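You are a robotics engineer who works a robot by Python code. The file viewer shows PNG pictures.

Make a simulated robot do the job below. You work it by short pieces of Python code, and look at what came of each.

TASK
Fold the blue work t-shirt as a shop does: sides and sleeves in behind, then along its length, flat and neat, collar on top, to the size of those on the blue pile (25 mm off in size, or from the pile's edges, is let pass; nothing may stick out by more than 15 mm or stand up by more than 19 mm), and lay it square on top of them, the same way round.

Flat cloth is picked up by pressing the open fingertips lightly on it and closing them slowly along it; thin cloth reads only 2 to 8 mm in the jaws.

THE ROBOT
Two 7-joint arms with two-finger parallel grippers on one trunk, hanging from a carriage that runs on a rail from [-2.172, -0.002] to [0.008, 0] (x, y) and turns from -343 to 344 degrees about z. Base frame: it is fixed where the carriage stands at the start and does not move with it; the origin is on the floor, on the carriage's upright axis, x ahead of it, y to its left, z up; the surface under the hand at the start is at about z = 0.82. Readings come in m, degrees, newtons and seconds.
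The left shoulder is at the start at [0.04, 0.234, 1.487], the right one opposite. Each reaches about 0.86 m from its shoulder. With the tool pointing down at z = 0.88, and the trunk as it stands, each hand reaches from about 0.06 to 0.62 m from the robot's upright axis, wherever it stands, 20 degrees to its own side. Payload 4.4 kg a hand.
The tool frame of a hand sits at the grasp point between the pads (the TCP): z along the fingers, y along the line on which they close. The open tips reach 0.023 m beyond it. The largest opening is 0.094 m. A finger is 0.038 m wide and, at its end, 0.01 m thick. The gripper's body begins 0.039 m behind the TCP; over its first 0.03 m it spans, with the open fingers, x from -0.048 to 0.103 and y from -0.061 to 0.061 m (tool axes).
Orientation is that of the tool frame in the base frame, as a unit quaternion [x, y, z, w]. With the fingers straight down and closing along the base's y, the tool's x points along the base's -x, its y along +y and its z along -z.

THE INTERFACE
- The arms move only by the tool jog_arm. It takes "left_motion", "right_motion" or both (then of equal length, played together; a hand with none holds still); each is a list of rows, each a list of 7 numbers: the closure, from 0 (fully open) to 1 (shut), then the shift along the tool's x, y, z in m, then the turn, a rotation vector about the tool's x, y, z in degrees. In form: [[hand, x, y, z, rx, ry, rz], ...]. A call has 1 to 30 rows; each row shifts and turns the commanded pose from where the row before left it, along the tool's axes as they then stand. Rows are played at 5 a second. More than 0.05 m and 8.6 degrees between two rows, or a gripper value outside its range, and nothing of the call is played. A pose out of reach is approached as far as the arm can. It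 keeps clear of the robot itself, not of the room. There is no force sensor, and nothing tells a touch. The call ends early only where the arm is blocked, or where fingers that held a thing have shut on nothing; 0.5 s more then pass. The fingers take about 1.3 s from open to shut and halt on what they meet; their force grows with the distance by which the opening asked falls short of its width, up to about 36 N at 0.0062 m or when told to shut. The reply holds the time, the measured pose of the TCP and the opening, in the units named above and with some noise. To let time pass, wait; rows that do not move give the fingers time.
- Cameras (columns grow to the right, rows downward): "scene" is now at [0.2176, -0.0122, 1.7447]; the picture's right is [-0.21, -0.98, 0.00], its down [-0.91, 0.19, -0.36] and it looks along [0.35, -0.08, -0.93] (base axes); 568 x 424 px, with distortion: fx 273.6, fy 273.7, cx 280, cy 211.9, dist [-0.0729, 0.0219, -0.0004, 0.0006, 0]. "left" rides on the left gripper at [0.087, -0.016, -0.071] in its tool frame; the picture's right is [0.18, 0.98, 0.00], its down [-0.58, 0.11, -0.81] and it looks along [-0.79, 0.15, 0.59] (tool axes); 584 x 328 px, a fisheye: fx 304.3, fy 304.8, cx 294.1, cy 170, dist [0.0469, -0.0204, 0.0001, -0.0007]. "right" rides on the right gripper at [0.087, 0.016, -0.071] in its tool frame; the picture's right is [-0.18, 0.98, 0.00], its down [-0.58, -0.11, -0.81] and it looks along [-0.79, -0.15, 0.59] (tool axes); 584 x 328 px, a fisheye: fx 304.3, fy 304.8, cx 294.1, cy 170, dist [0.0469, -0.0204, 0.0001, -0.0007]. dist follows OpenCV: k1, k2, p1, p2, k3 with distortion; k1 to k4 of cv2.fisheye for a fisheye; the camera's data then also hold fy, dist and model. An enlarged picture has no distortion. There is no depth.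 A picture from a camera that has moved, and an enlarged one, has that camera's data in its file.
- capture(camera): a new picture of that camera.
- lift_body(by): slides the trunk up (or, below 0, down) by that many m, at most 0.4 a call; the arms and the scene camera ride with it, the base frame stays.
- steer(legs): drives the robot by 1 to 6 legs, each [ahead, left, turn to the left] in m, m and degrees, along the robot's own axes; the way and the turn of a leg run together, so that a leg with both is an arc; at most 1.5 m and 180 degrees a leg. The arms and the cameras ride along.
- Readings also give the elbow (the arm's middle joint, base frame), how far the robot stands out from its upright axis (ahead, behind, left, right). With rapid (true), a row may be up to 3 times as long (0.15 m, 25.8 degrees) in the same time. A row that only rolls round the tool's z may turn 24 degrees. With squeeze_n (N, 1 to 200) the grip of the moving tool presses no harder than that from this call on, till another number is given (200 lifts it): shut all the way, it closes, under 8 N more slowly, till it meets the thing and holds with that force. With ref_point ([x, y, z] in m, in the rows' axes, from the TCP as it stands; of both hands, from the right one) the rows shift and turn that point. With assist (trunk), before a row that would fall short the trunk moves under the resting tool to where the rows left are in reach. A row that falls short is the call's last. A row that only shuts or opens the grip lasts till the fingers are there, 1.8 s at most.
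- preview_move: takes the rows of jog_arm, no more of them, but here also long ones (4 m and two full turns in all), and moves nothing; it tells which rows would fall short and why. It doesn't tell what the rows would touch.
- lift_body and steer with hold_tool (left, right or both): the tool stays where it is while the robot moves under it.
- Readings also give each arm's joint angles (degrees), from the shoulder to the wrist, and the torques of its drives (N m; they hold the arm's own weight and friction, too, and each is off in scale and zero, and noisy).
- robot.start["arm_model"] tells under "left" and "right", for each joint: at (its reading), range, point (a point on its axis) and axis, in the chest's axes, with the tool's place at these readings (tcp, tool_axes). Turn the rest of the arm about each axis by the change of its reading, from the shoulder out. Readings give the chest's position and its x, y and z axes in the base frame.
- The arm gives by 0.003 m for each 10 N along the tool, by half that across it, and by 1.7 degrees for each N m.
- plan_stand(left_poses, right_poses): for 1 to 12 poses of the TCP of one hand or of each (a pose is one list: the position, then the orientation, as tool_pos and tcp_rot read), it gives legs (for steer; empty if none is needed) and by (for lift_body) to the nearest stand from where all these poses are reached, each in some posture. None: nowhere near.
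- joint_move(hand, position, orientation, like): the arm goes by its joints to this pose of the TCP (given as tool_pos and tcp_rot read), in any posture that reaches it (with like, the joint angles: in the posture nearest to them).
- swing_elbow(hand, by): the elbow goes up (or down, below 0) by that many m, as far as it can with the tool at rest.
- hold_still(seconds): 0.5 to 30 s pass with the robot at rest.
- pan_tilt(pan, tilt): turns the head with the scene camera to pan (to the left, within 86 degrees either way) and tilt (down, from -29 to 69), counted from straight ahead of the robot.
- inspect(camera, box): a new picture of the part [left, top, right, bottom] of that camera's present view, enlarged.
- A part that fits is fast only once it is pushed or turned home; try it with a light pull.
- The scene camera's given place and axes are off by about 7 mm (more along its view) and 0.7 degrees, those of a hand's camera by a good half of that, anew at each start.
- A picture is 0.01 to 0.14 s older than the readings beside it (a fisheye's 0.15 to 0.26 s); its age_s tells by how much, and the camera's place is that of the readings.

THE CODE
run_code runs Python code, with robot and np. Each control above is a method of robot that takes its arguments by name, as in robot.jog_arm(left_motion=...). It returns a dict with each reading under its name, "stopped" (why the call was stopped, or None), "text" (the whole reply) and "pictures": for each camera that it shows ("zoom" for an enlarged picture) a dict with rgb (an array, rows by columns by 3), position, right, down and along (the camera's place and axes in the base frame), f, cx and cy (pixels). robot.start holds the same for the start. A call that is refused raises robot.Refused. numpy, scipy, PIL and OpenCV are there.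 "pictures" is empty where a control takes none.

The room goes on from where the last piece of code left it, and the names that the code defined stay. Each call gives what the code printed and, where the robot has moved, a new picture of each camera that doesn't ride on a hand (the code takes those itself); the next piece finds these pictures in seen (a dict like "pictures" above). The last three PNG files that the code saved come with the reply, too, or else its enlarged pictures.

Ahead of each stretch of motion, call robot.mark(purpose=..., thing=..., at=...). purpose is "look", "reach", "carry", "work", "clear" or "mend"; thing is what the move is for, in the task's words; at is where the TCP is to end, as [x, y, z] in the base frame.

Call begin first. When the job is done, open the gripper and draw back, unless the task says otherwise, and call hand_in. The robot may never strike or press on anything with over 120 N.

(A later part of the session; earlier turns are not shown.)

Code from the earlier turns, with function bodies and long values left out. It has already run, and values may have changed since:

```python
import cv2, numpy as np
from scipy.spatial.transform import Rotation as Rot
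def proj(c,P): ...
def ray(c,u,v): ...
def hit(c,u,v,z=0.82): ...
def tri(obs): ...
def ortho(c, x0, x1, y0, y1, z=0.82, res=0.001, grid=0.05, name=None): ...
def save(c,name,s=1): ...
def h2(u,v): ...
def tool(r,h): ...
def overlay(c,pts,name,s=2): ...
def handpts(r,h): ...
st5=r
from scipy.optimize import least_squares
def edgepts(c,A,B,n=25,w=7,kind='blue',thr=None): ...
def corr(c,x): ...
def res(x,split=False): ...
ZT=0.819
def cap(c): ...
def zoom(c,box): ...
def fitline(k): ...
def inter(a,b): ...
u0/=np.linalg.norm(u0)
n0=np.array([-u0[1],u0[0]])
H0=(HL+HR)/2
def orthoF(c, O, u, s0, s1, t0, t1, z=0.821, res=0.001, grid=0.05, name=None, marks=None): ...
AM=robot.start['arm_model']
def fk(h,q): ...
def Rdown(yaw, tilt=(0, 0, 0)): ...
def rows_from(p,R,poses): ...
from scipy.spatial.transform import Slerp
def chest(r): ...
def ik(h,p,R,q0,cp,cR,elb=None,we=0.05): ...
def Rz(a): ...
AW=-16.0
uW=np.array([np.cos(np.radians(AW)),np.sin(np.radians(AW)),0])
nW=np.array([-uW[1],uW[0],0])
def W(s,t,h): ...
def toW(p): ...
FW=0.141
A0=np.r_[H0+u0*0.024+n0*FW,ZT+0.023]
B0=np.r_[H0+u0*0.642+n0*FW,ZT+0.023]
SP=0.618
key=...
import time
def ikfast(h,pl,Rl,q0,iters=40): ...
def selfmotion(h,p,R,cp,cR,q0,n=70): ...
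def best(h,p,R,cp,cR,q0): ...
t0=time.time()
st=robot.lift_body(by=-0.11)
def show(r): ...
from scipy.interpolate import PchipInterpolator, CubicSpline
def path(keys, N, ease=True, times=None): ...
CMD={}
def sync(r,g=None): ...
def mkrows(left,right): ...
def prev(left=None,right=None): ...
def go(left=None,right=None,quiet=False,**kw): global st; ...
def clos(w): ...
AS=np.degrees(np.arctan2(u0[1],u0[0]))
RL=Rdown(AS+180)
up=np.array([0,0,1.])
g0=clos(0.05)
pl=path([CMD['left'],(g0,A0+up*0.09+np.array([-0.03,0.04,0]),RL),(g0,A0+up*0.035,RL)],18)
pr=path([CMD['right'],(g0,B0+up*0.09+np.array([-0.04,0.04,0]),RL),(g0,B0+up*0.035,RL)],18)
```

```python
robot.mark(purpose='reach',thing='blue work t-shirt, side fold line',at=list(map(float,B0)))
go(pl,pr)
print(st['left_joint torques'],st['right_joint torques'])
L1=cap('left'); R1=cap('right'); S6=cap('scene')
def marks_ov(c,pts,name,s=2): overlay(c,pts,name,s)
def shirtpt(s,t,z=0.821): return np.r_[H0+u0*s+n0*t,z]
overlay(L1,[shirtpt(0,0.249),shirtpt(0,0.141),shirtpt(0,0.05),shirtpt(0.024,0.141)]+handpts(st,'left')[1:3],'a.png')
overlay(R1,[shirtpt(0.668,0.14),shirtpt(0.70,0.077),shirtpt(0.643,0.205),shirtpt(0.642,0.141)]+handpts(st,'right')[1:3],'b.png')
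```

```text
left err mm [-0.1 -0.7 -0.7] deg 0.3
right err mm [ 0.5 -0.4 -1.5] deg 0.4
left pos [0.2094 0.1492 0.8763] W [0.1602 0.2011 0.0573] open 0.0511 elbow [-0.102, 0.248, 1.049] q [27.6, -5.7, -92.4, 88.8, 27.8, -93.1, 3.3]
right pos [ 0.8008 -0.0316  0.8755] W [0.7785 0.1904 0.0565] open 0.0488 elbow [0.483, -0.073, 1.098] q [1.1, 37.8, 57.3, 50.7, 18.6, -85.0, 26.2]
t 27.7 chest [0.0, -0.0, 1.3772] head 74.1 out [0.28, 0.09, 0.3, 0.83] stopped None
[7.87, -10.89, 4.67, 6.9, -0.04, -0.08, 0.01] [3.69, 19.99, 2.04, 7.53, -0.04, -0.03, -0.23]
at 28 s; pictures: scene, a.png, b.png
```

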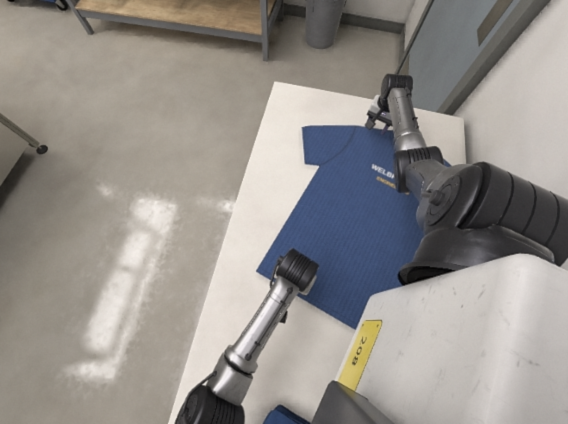

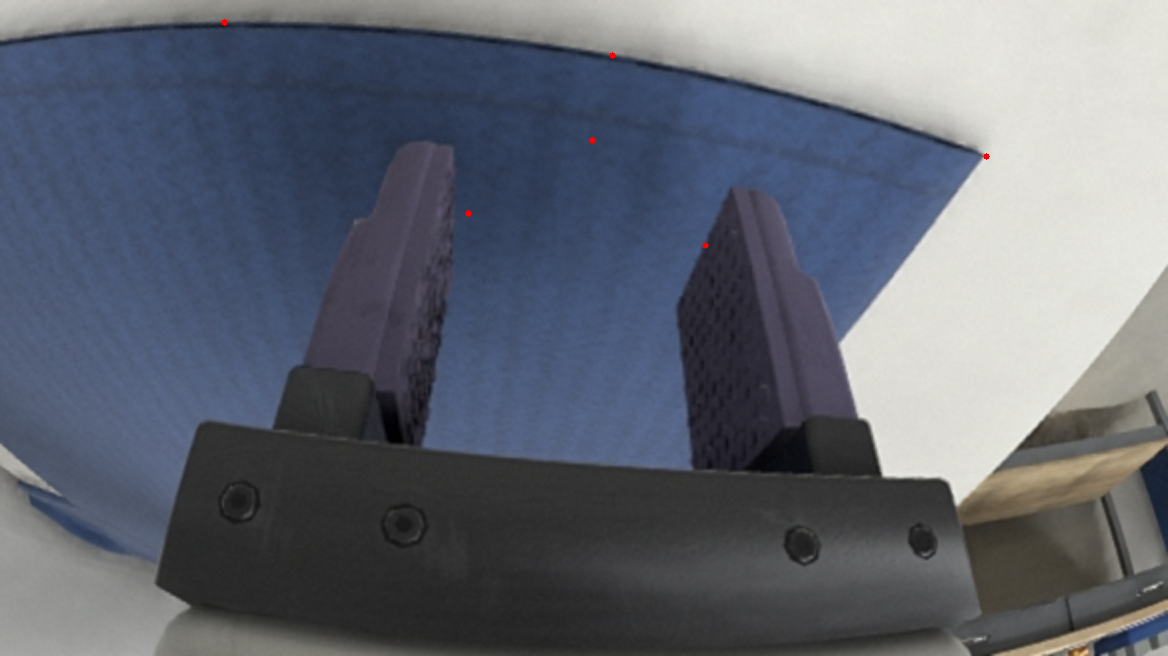

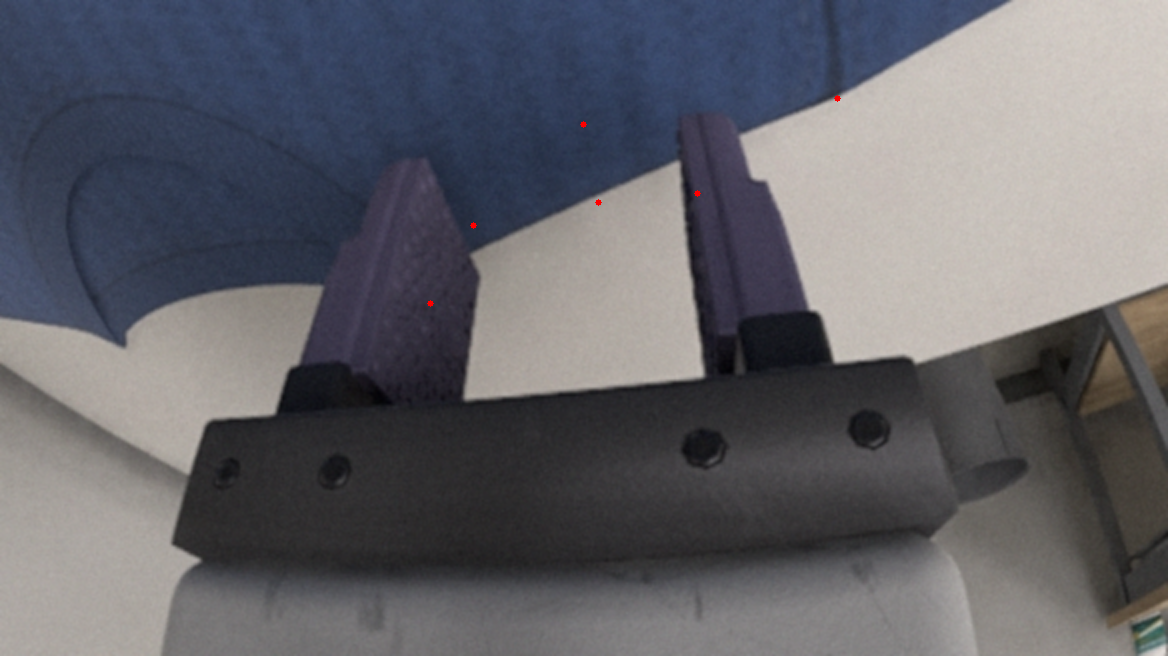

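```python
robot.mark(purpose='reach',thing='blue work t-shirt, side fold line',at=list(map(float,B0)))
tq0={h:np.array(st[h+'_joint torques']) for h in('left','right')}
hs=[0.022,0.011,0.004,0.0]
go([(g0,A0+up*(h-0.0005),RL) for h in hs],[(g0,B0+up*(h+0.0003),RL) for h in hs])
print(st['left_joint torques'],st['right_joint torques'])
L1=cap('left'); R1=cap('right'); save(L1,'a.png',2); save(R1,'b.png',2)
```

```text
left err mm [ 1.4 -0.6  3.9] deg 0.2
right err mm [1.9 0.2 3. ] deg 0.3
left pos [0.2109 0.1493 0.8454] W [0.1616 0.2016 0.0264] open 0.05 elbow [-0.101, 0.243, 1.047] q [27.0, -6.2, -94.1, 83.5, 27.4, -87.9, 2.2]
right pos [ 0.8022 -0.031   0.8453] W [0.7797 0.1913 0.0263] open 0.0488 elbow [0.491, -0.063, 1.103] q [3.5, 38.9, 55.8, 42.0, 18.0, -78.4, 24.6]
t 29.3 chest [0.0006, 0.0002, 1.3769] head 74.1 out [0.28, 0.09, 0.3, 0.83] stopped None
[6.11, -7.11, 2.79, 3.73, -0.15, 0.29, -0.01] [3.31, 16.45, 1.37, 4.23, -0.01, 0.73, -0.29]
at 29 s; pictures: scene, a.png, b.png
```

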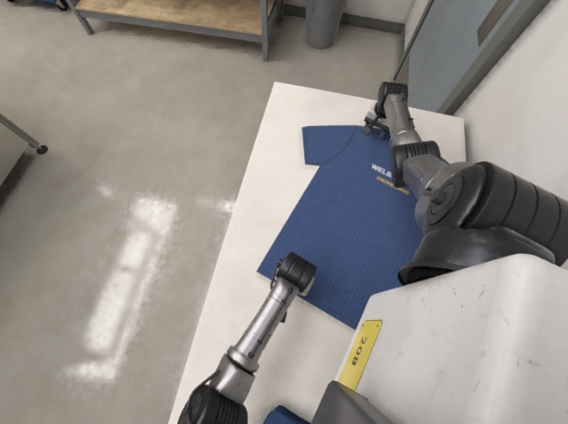

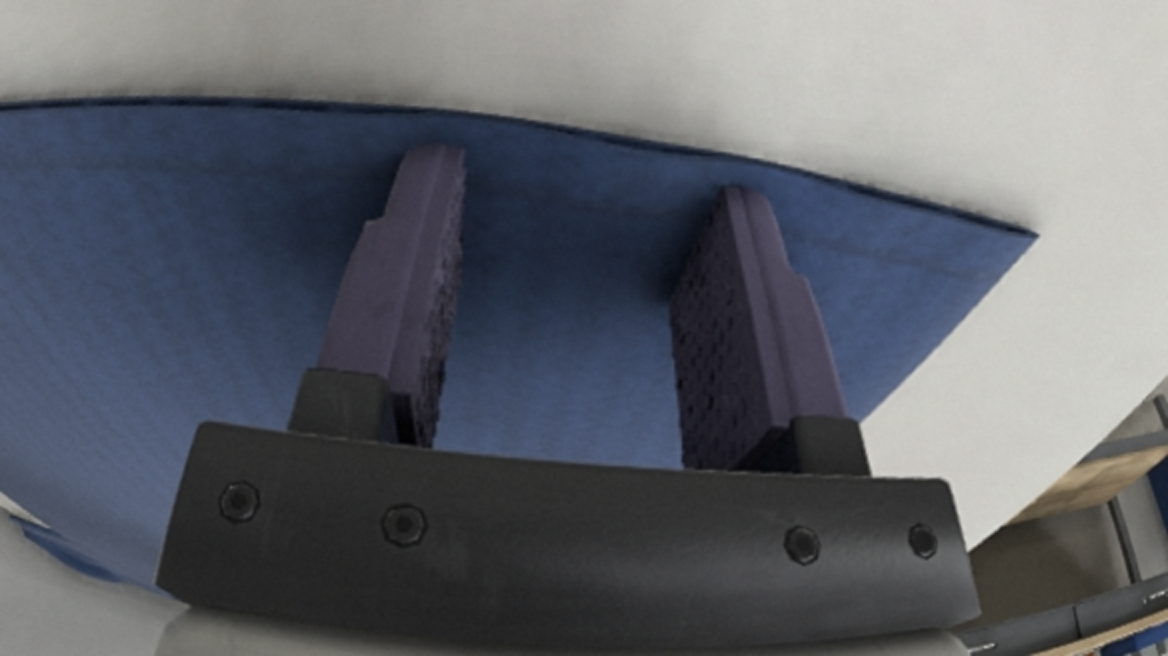

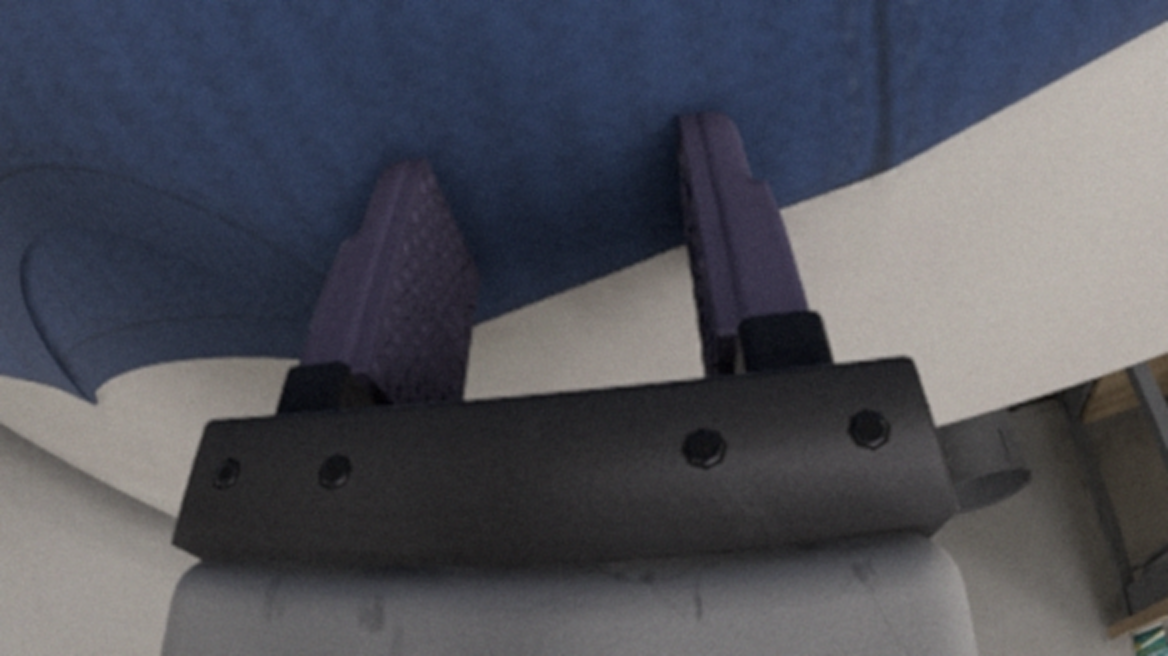

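```python
robot.mark(purpose='work',thing='blue work t-shirt: pinch the side fold line',at=list(map(float,B0)))
ws=[0.044,0.038,0.032,0.026,0.020,0.014,0,0,0]
def pinch(h,ws,dz=0.001):
    g,p,R=CMD[h]; return [(clos(w),p+up*dz*(i+1)/len(ws),R) for i,w in enumerate(ws)]
go(pinch('left',ws),pinch('right',ws))
print(st['left_joint torques'],st['right_joint torques'])
L1=cap('left'); R1=cap('right'); save(L1,'a.png',2); save(R1,'b.png',2)
save(zoom('scene',[230,90,450,330]),'z.png',2)
```

```text
left err mm [ 2.5 -0.2  3.1] deg 0.4
right err mm [2.7 0.6 2.3] deg 0.3
left pos [0.212  0.1497 0.8456] W [0.1625 0.2023 0.0266] open 0.0056 elbow [-0.1, 0.243, 1.047] q [27.1, -6.2, -93.9, 83.3, 27.7, -87.8, 1.8]
right pos [ 0.803  -0.0306  0.8456] W [0.7803 0.1919 0.0266] open 0.0048 elbow [0.491, -0.063, 1.103] q [3.4, 38.8, 55.8, 42.3, 18.0, -78.1, 24.5]
t 38.4 chest [0.0007, 0.0003, 1.3768] head 74.1 out [0.28, 0.09, 0.3, 0.83] stopped None
[6.9, -7.45, 3.08, 3.72, -0.13, 0.03, -0.03] [2.66, 16.62, 1.59, 4.68, -0.11, -0.04, -0.27]
at 38 s; pictures: scene, a.png, b.png, z.png
```

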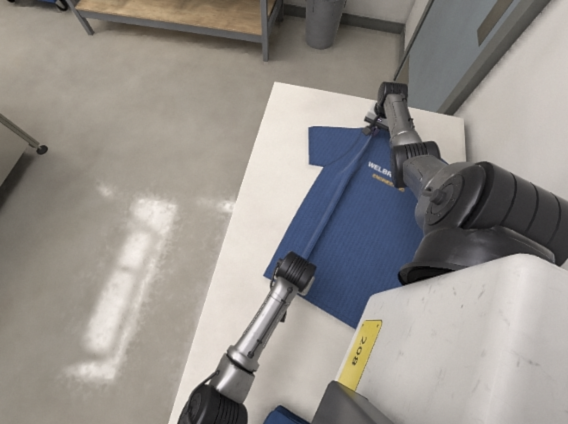

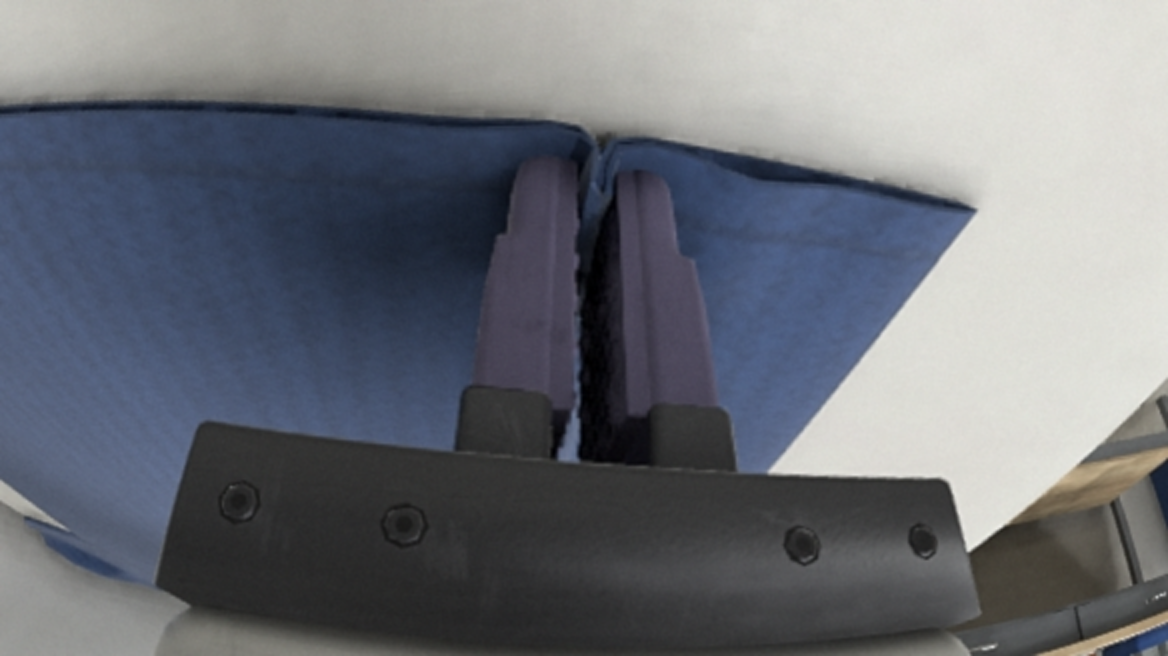

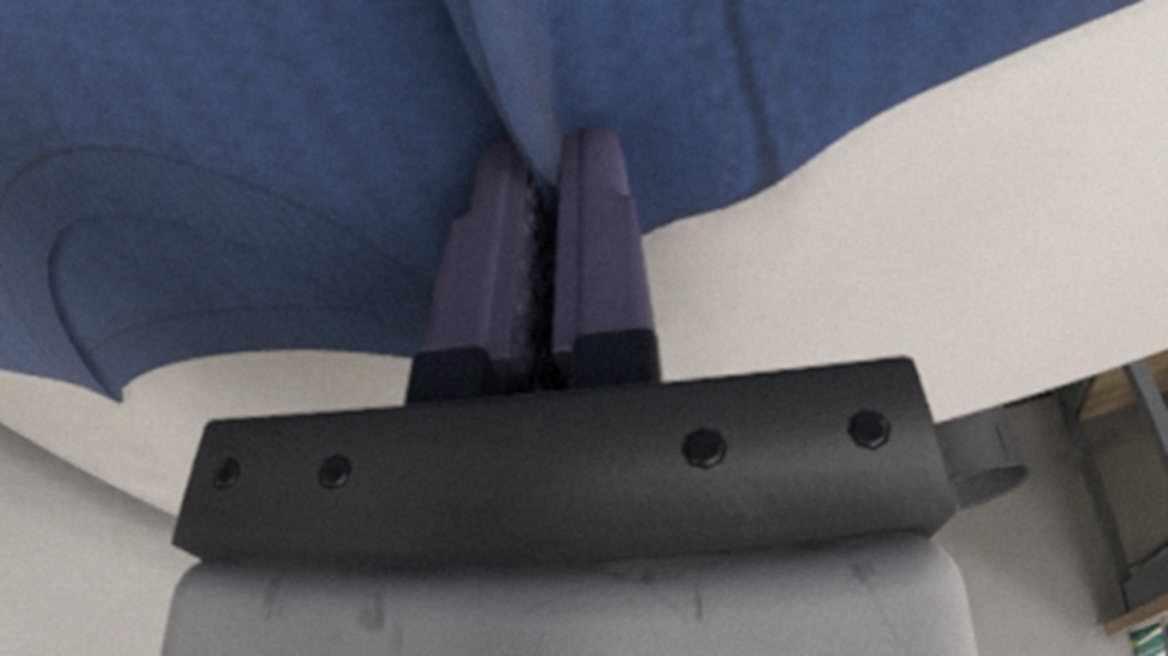

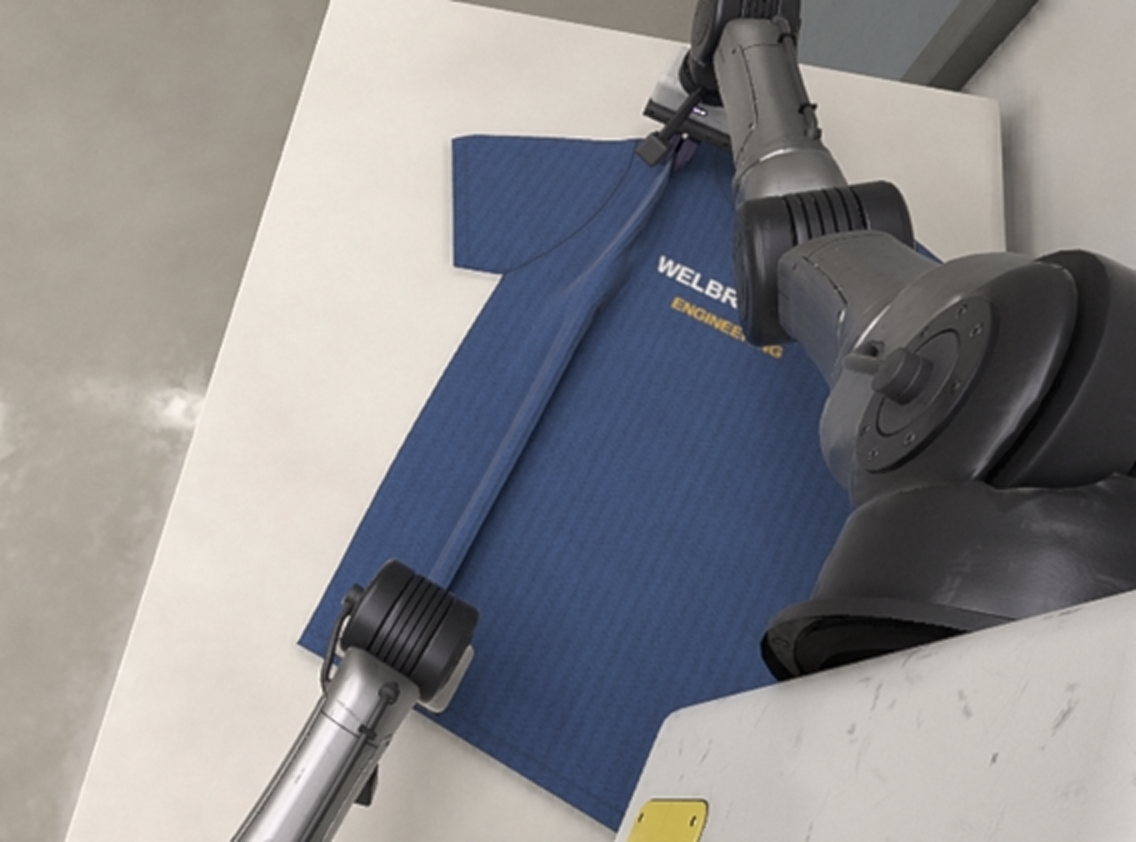

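```python
robot.mark(purpose='work',thing='blue work t-shirt: lift by the side fold line and turn it face down',at=list(map(float,B0+up*0.1)))
st=robot.lift_body(by=0.10); show(st); sync(st)
L1=cap('left'); R1=cap('right'); save(L1,'a.png',2); save(R1,'b.png',2)
save(zoom('scene',[230,90,450,330]),'z.png',2)
print(np.linalg.norm(CMD['left'][1]-CMD['right'][1]))
```

```text
left pos [0.2089 0.149  0.9415] W [0.1597 0.2008 0.1225] open 0.0052 elbow [-0.101, 0.242, 1.147] q [26.9, -6.1, -94.1, 82.9, 27.6, -87.3, 1.7]
right pos [ 0.8002 -0.0312  0.9415] W [0.7778 0.1906 0.1225] open 0.0044 elbow [0.491, -0.061, 1.203] q [3.7, 38.7, 56.0, 41.6, 17.5, -77.7, 24.2]
t 40.2 chest [-0.0002, -0.0, 1.4771] head 74.1 out [0.27, 0.09, 0.3, 0.83] stopped None
0.618148630994197
at 41 s; pictures: scene, a.png, b.png, z.png
```

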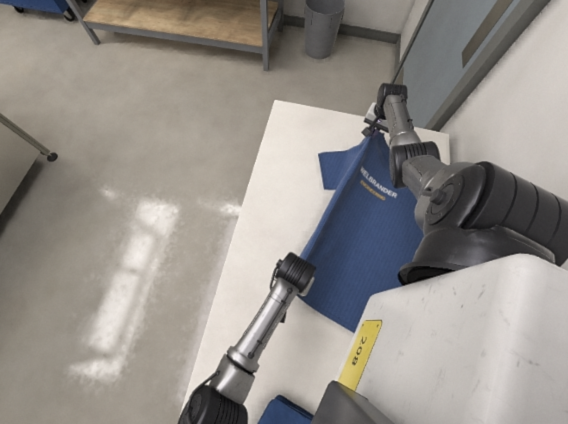

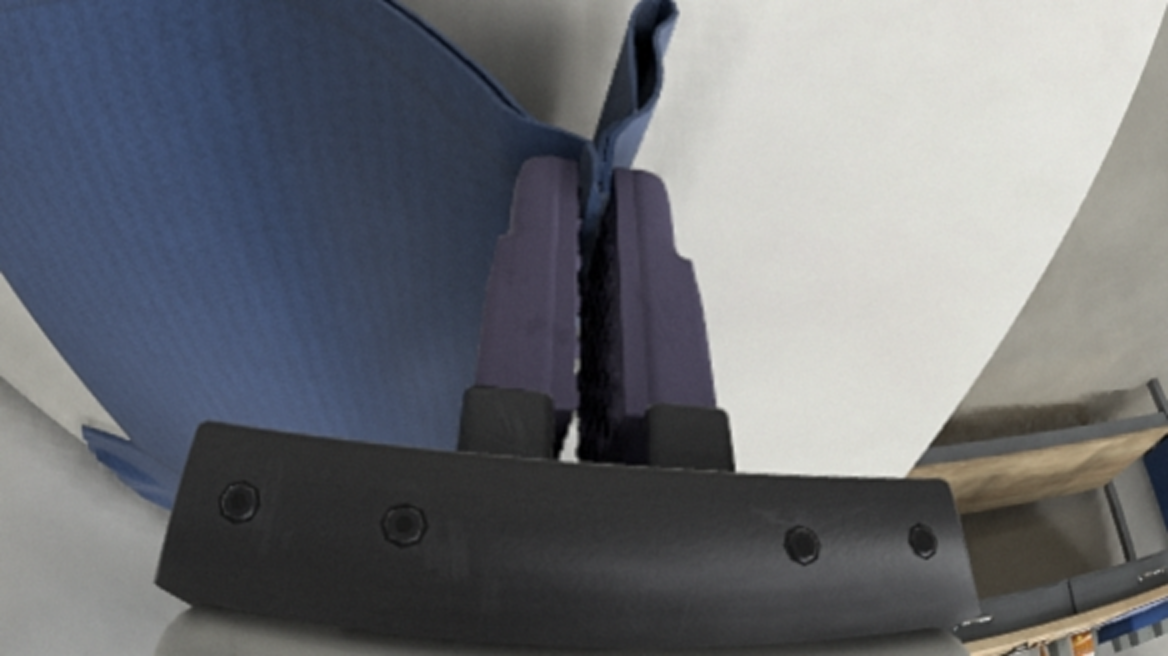

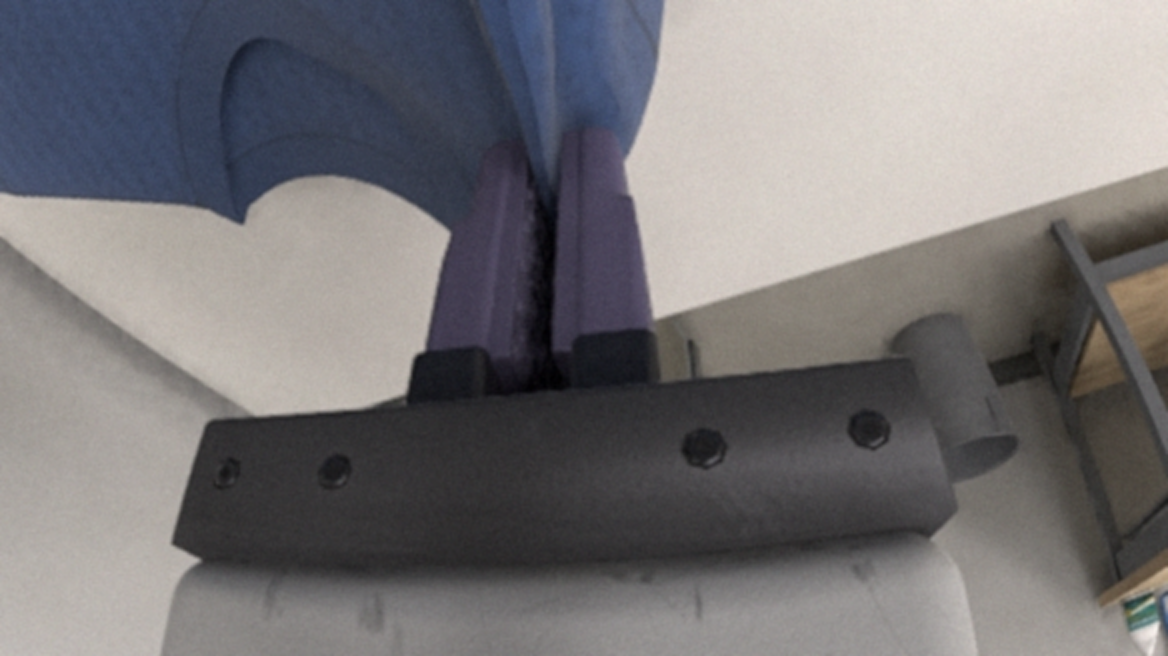

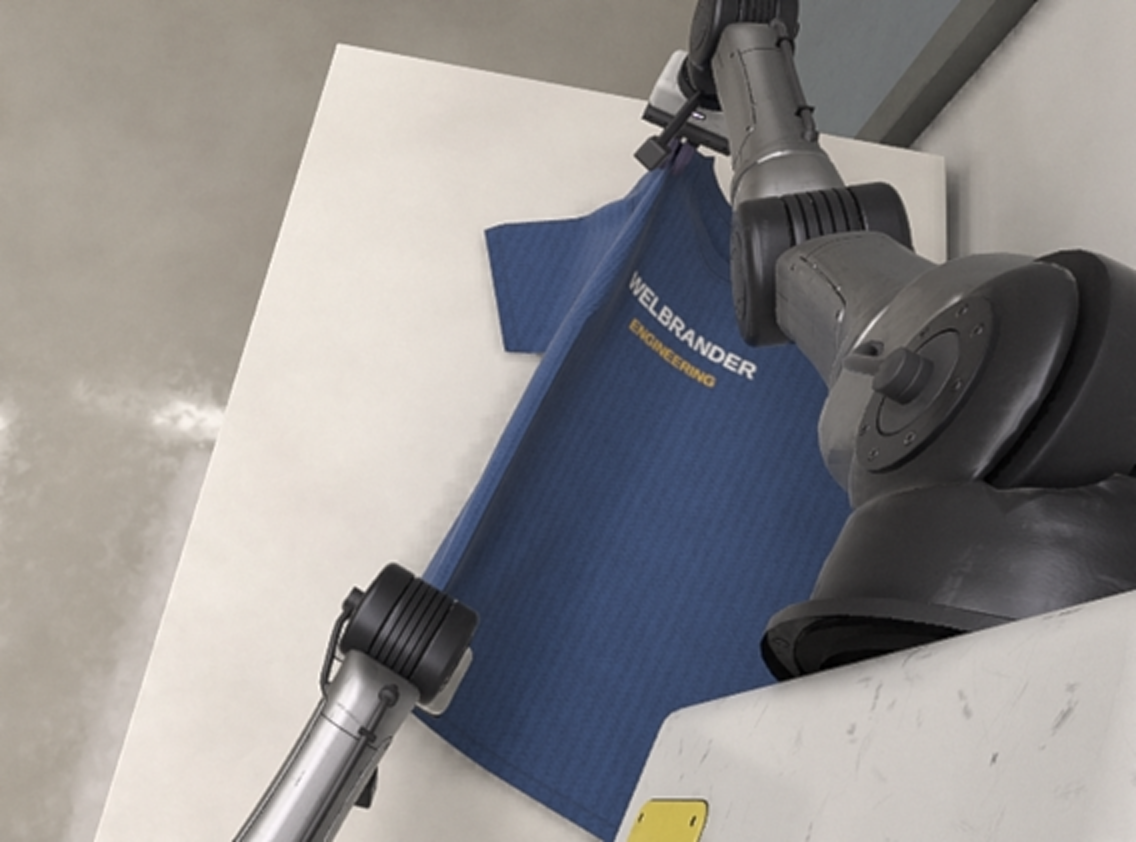

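```python
SP=0.626
def pair(keys,N,sp=None):
    sp=sp or SP
    L=path([CMD['left']]+[(1,W(s,t,h),Rdown(164,uW*tl)) for s,t,h,tl in keys],N)
    # the right hand keeps the same offset, blended from its present one
    d0=CMD['right'][1]-CMD['left'][1]; d1=uW*sp; Rr=[]
    for i,(g,p,R) in enumerate(L):
        a=min(1,(i+1)/5); Rr.append((g,p+d0*(1-a)+d1*a,R))
    return L,Rr
kup=[(0.12,0.30,0.27,15),(0.05,0.46,0.46,32),(0.004,0.58,0.55,40)]
kdn=[(0.004,0.45,0.45,40),(0.004,0.30,0.30,40),(0.004,0.16,0.165,38),(0.004,0.06,0.08,36),(0.004,-0.01,0.036,35)]
a,b=pair(kup+kdn,30); prev(a,b)
pl,pr=pair(kup,20); prev(pl,pr)
```

```text
left_motion 30 max step 0.066 rot 4.3
right_motion 30 max step 0.066 rot 4.3
every row is in reach
left_motion 20 max step 0.035 rot 3.0
right_motion 20 max step 0.036 rot 3.0
every row is in reach
at 41 s; pictures: scene
```

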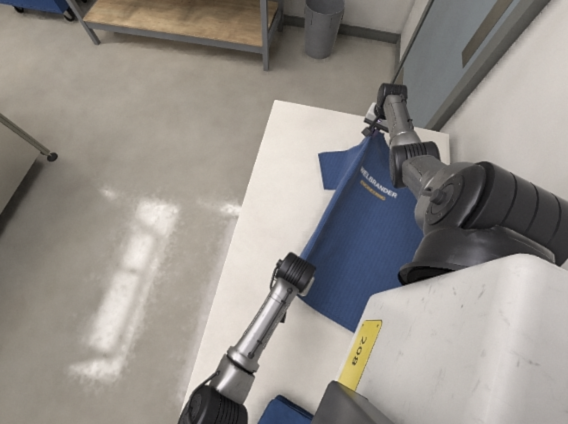

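```python
robot.mark(purpose='work',thing='blue work t-shirt: lift by the side fold line and turn it face down',at=list(map(float,pr[-1][1])))
go(pl,pr)
L1=cap('left'); R1=cap('right'); save(L1,'a.png',2); save(R1,'b.png',2); save(cap('scene'),'s.png',2)
```

```text
left err mm [-0.9 -1.9  2.5] deg 0.3
right err mm [ 0.1 -0.8  1.3] deg 0.3
left pos [0.1628 0.5545 1.3715] W [0.0037 0.5779 0.5525] open 0.0037 elbow [-0.188, 0.477, 1.448] q [84.9, 16.5, -80.7, 100.8, 46.6, -92.7, -10.5]
right pos [0.7656 0.3831 1.3703] W [0.6303 0.5793 0.5513] open 0.0044 elbow [0.502, 0.17, 1.296] q [50.6, 30.2, 31.9, 76.8, 19.2, -102.1, 55.4]
t 45.6 chest [-0.0001, 0.0, 1.4762] head 74.1 out [0.6, 0.09, 0.37, 0.68] stopped None
at 47 s; pictures: scene, a.png, b.png, s.png
```

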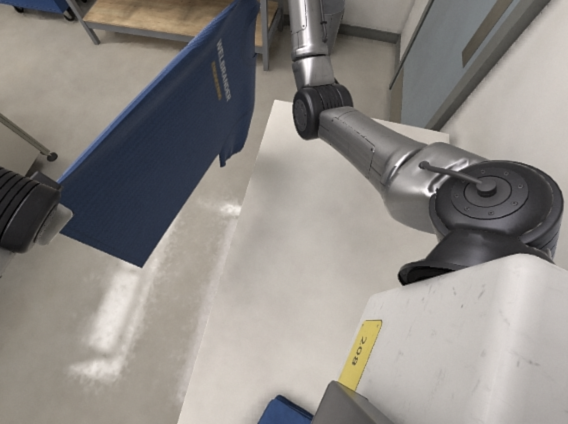

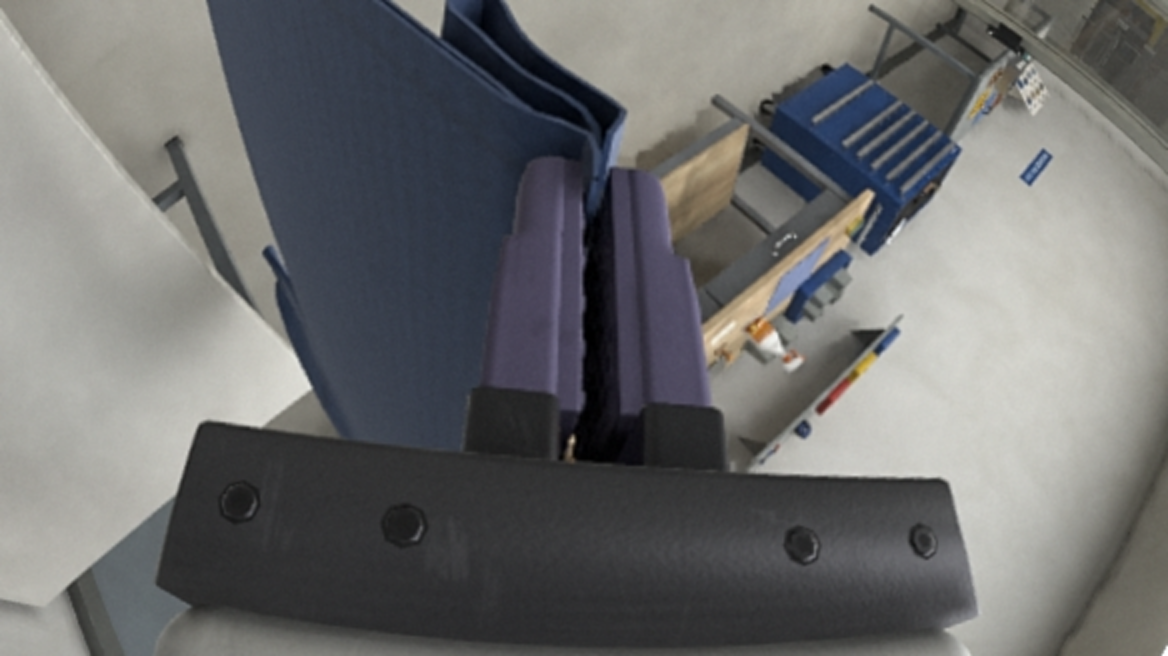

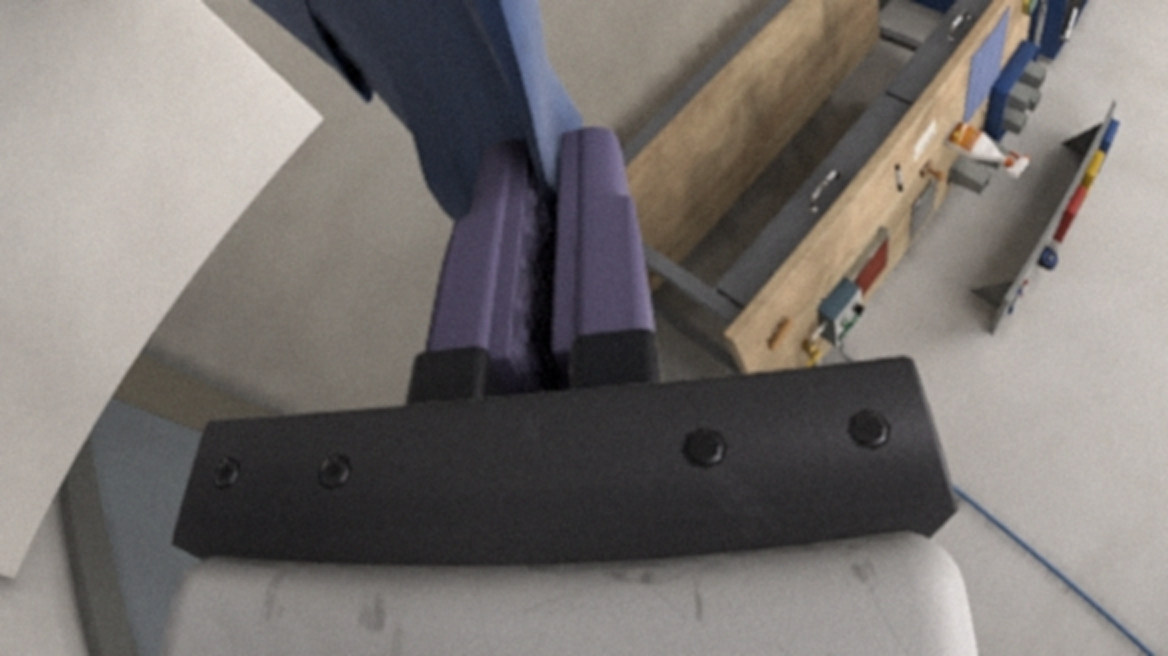

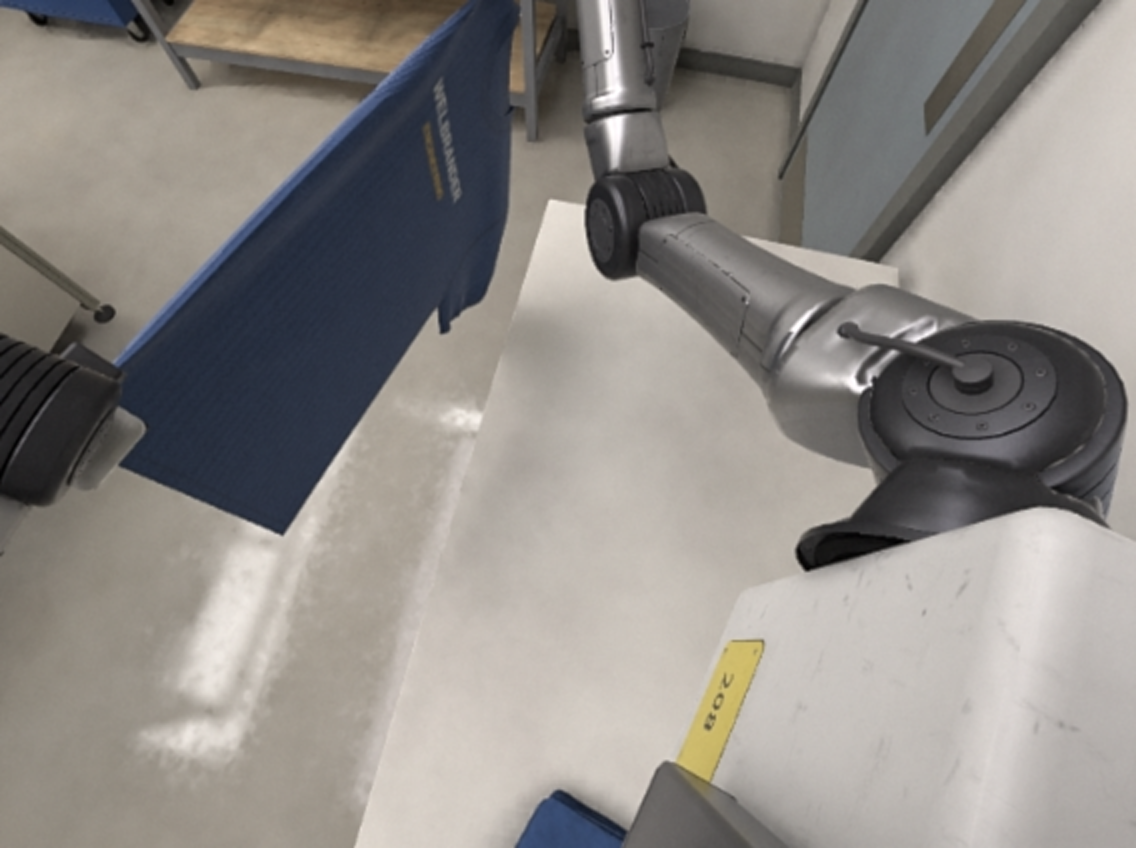

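```python
save(zoom('left',[200,0,380,130]),'a.png',2); save(zoom('right',[130,0,340,130]),'b.png',2); save(zoom('scene',[120,0,290,190]),'z.png',2)
pl,pr=pair(kdn[:3],18,sp=0.624); prev(pl,pr)
```

```text
left_motion 18 max step 0.038 rot 0.4
right_motion 18 max step 0.038 rot 0.4
every row is in reach
at 47 s; pictures: scene, a.png, b.png, z.png
```

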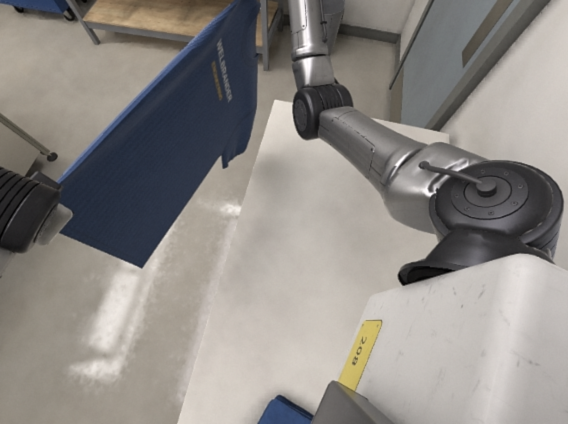

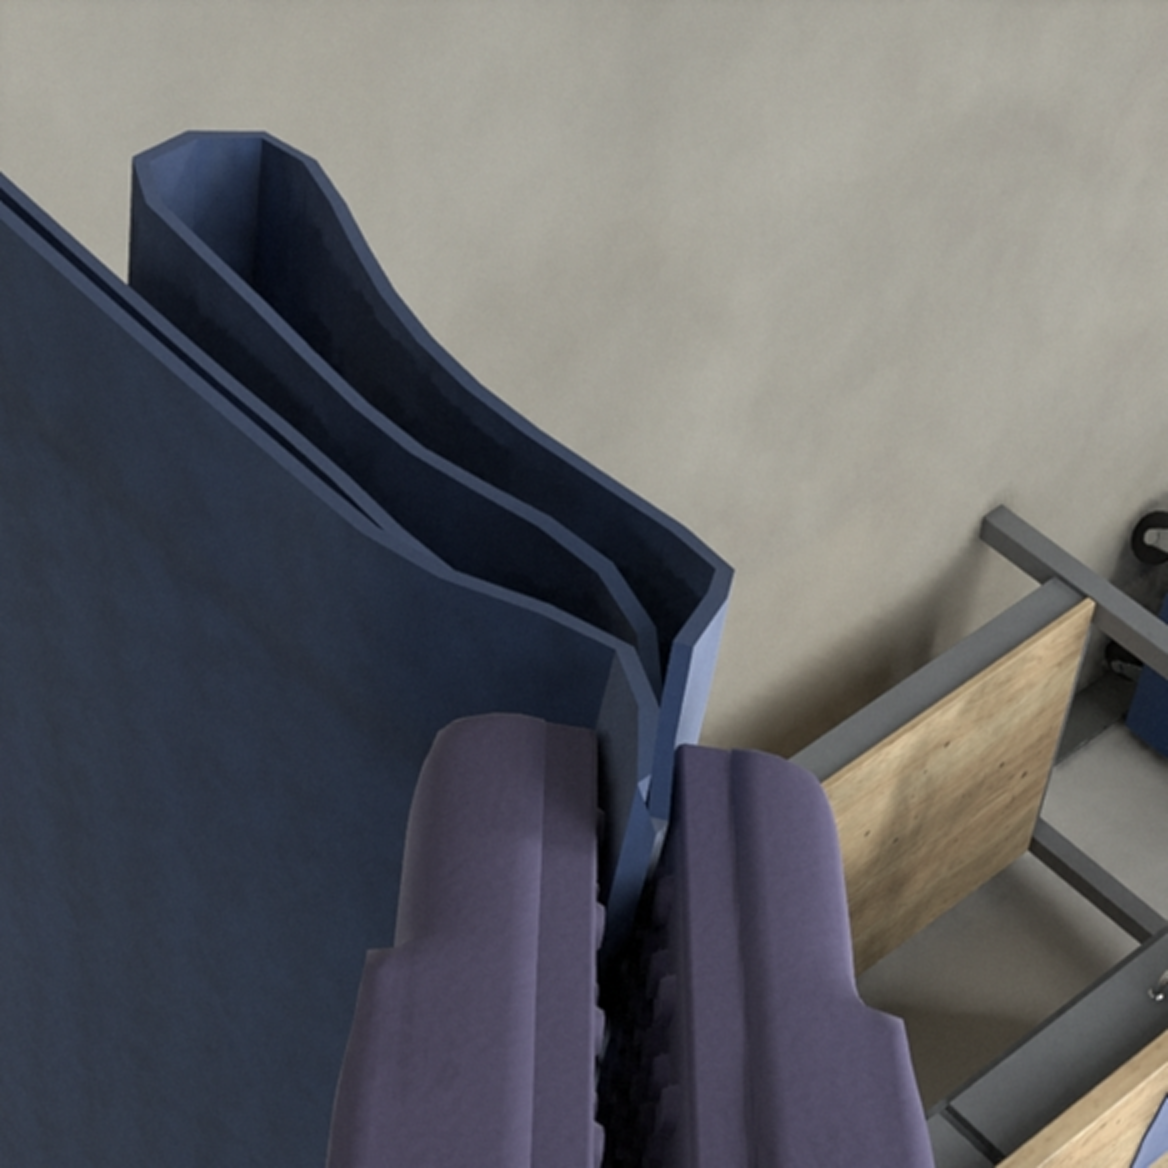

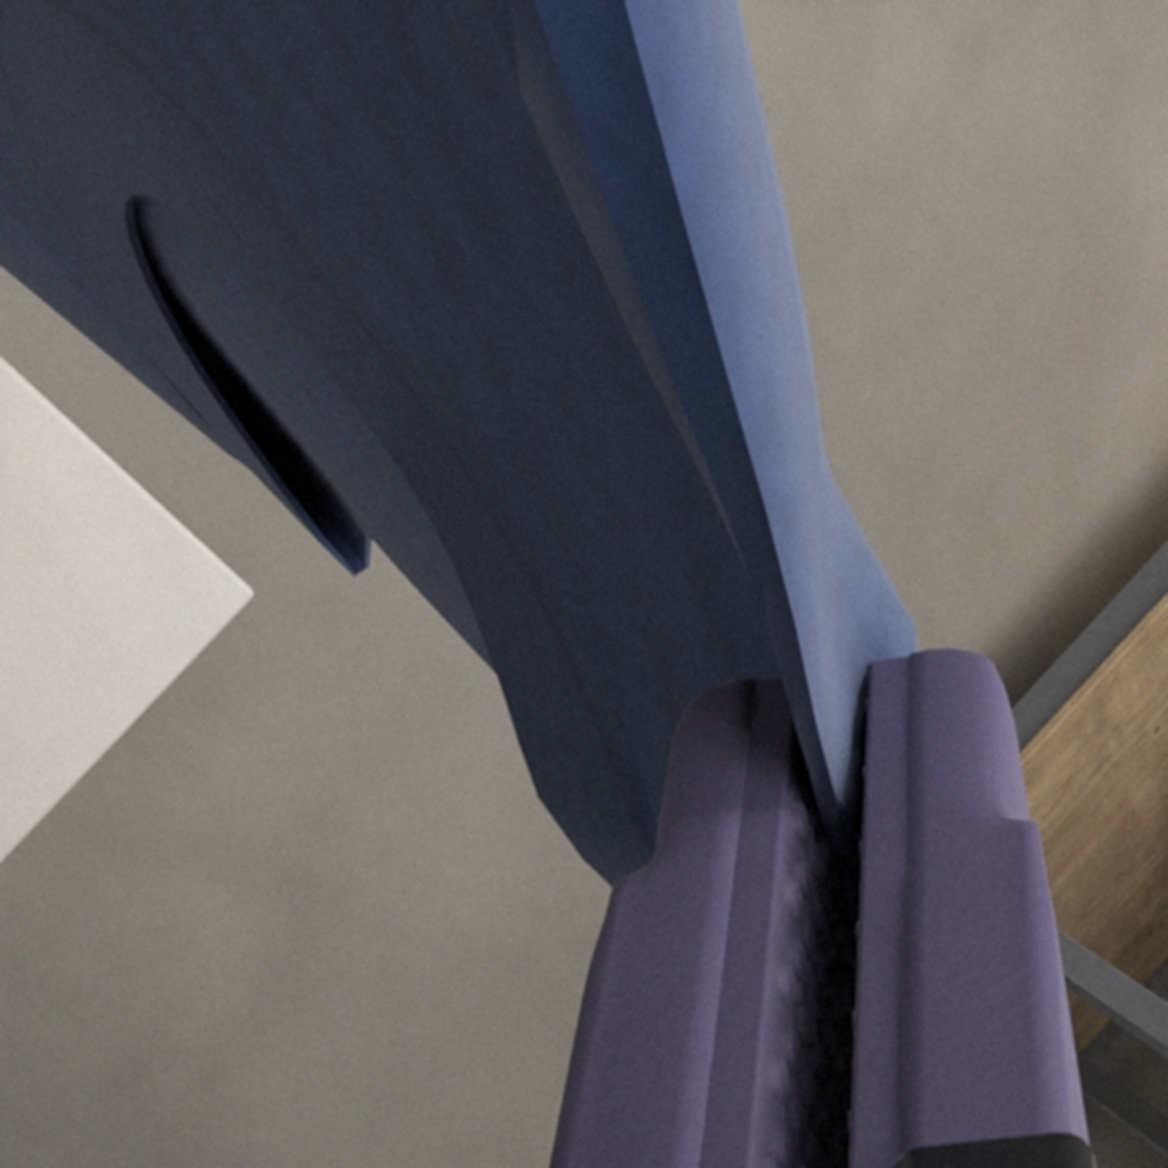

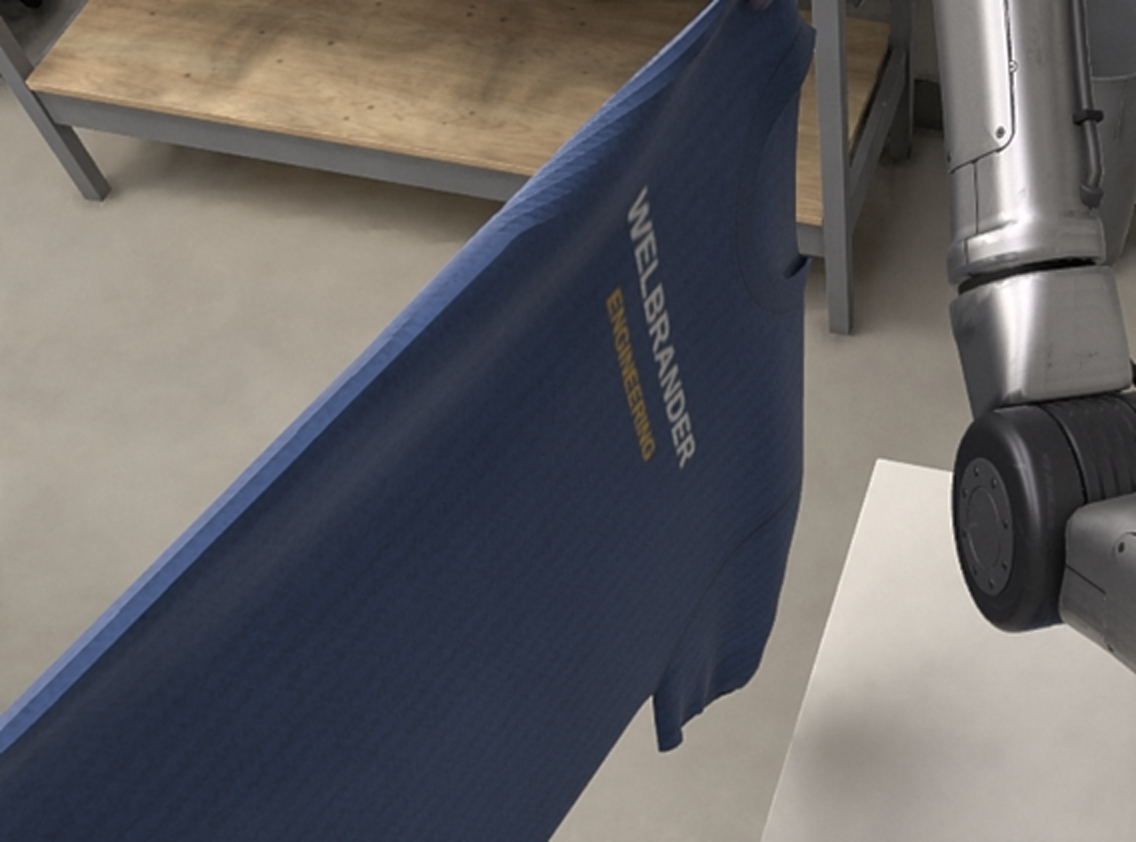

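```python
robot.mark(purpose='work',thing='blue work t-shirt: lay it face down with the first side folded in',at=list(map(float,W(0.628,-0.01,0.036))))
go(pl,pr)
L1=cap('left'); R1=cap('right'); save(L1,'a.png',2); save(R1,'b.png',2); save(cap('scene'),'s.png',2)
```

```text
left err mm [ 0.2 -0.6  0.6] deg 0.5
right err mm [-0.5  0.3  0.1] deg 0.6
left pos [0.0481 0.1521 0.9846] W [0.0043 0.1595 0.1656] open 0.0037 elbow [-0.168, 0.315, 1.171] q [38.2, 5.9, -128.3, 113.5, -3.9, -109.1, 36.8]
right pos [ 0.6473 -0.019   0.9841] W [0.6275 0.1602 0.1651] open 0.0044 elbow [0.293, -0.089, 1.112] q [-8.0, 6.4, 79.0, 90.6, 46.6, -86.5, 12.6]
t 51.6 chest [0.0, 0.0001, 1.4777] head 74.1 out [0.34, 0.09, 0.33, 0.68] stopped None
at 52 s; pictures: scene, a.png, b.png, s.png
```

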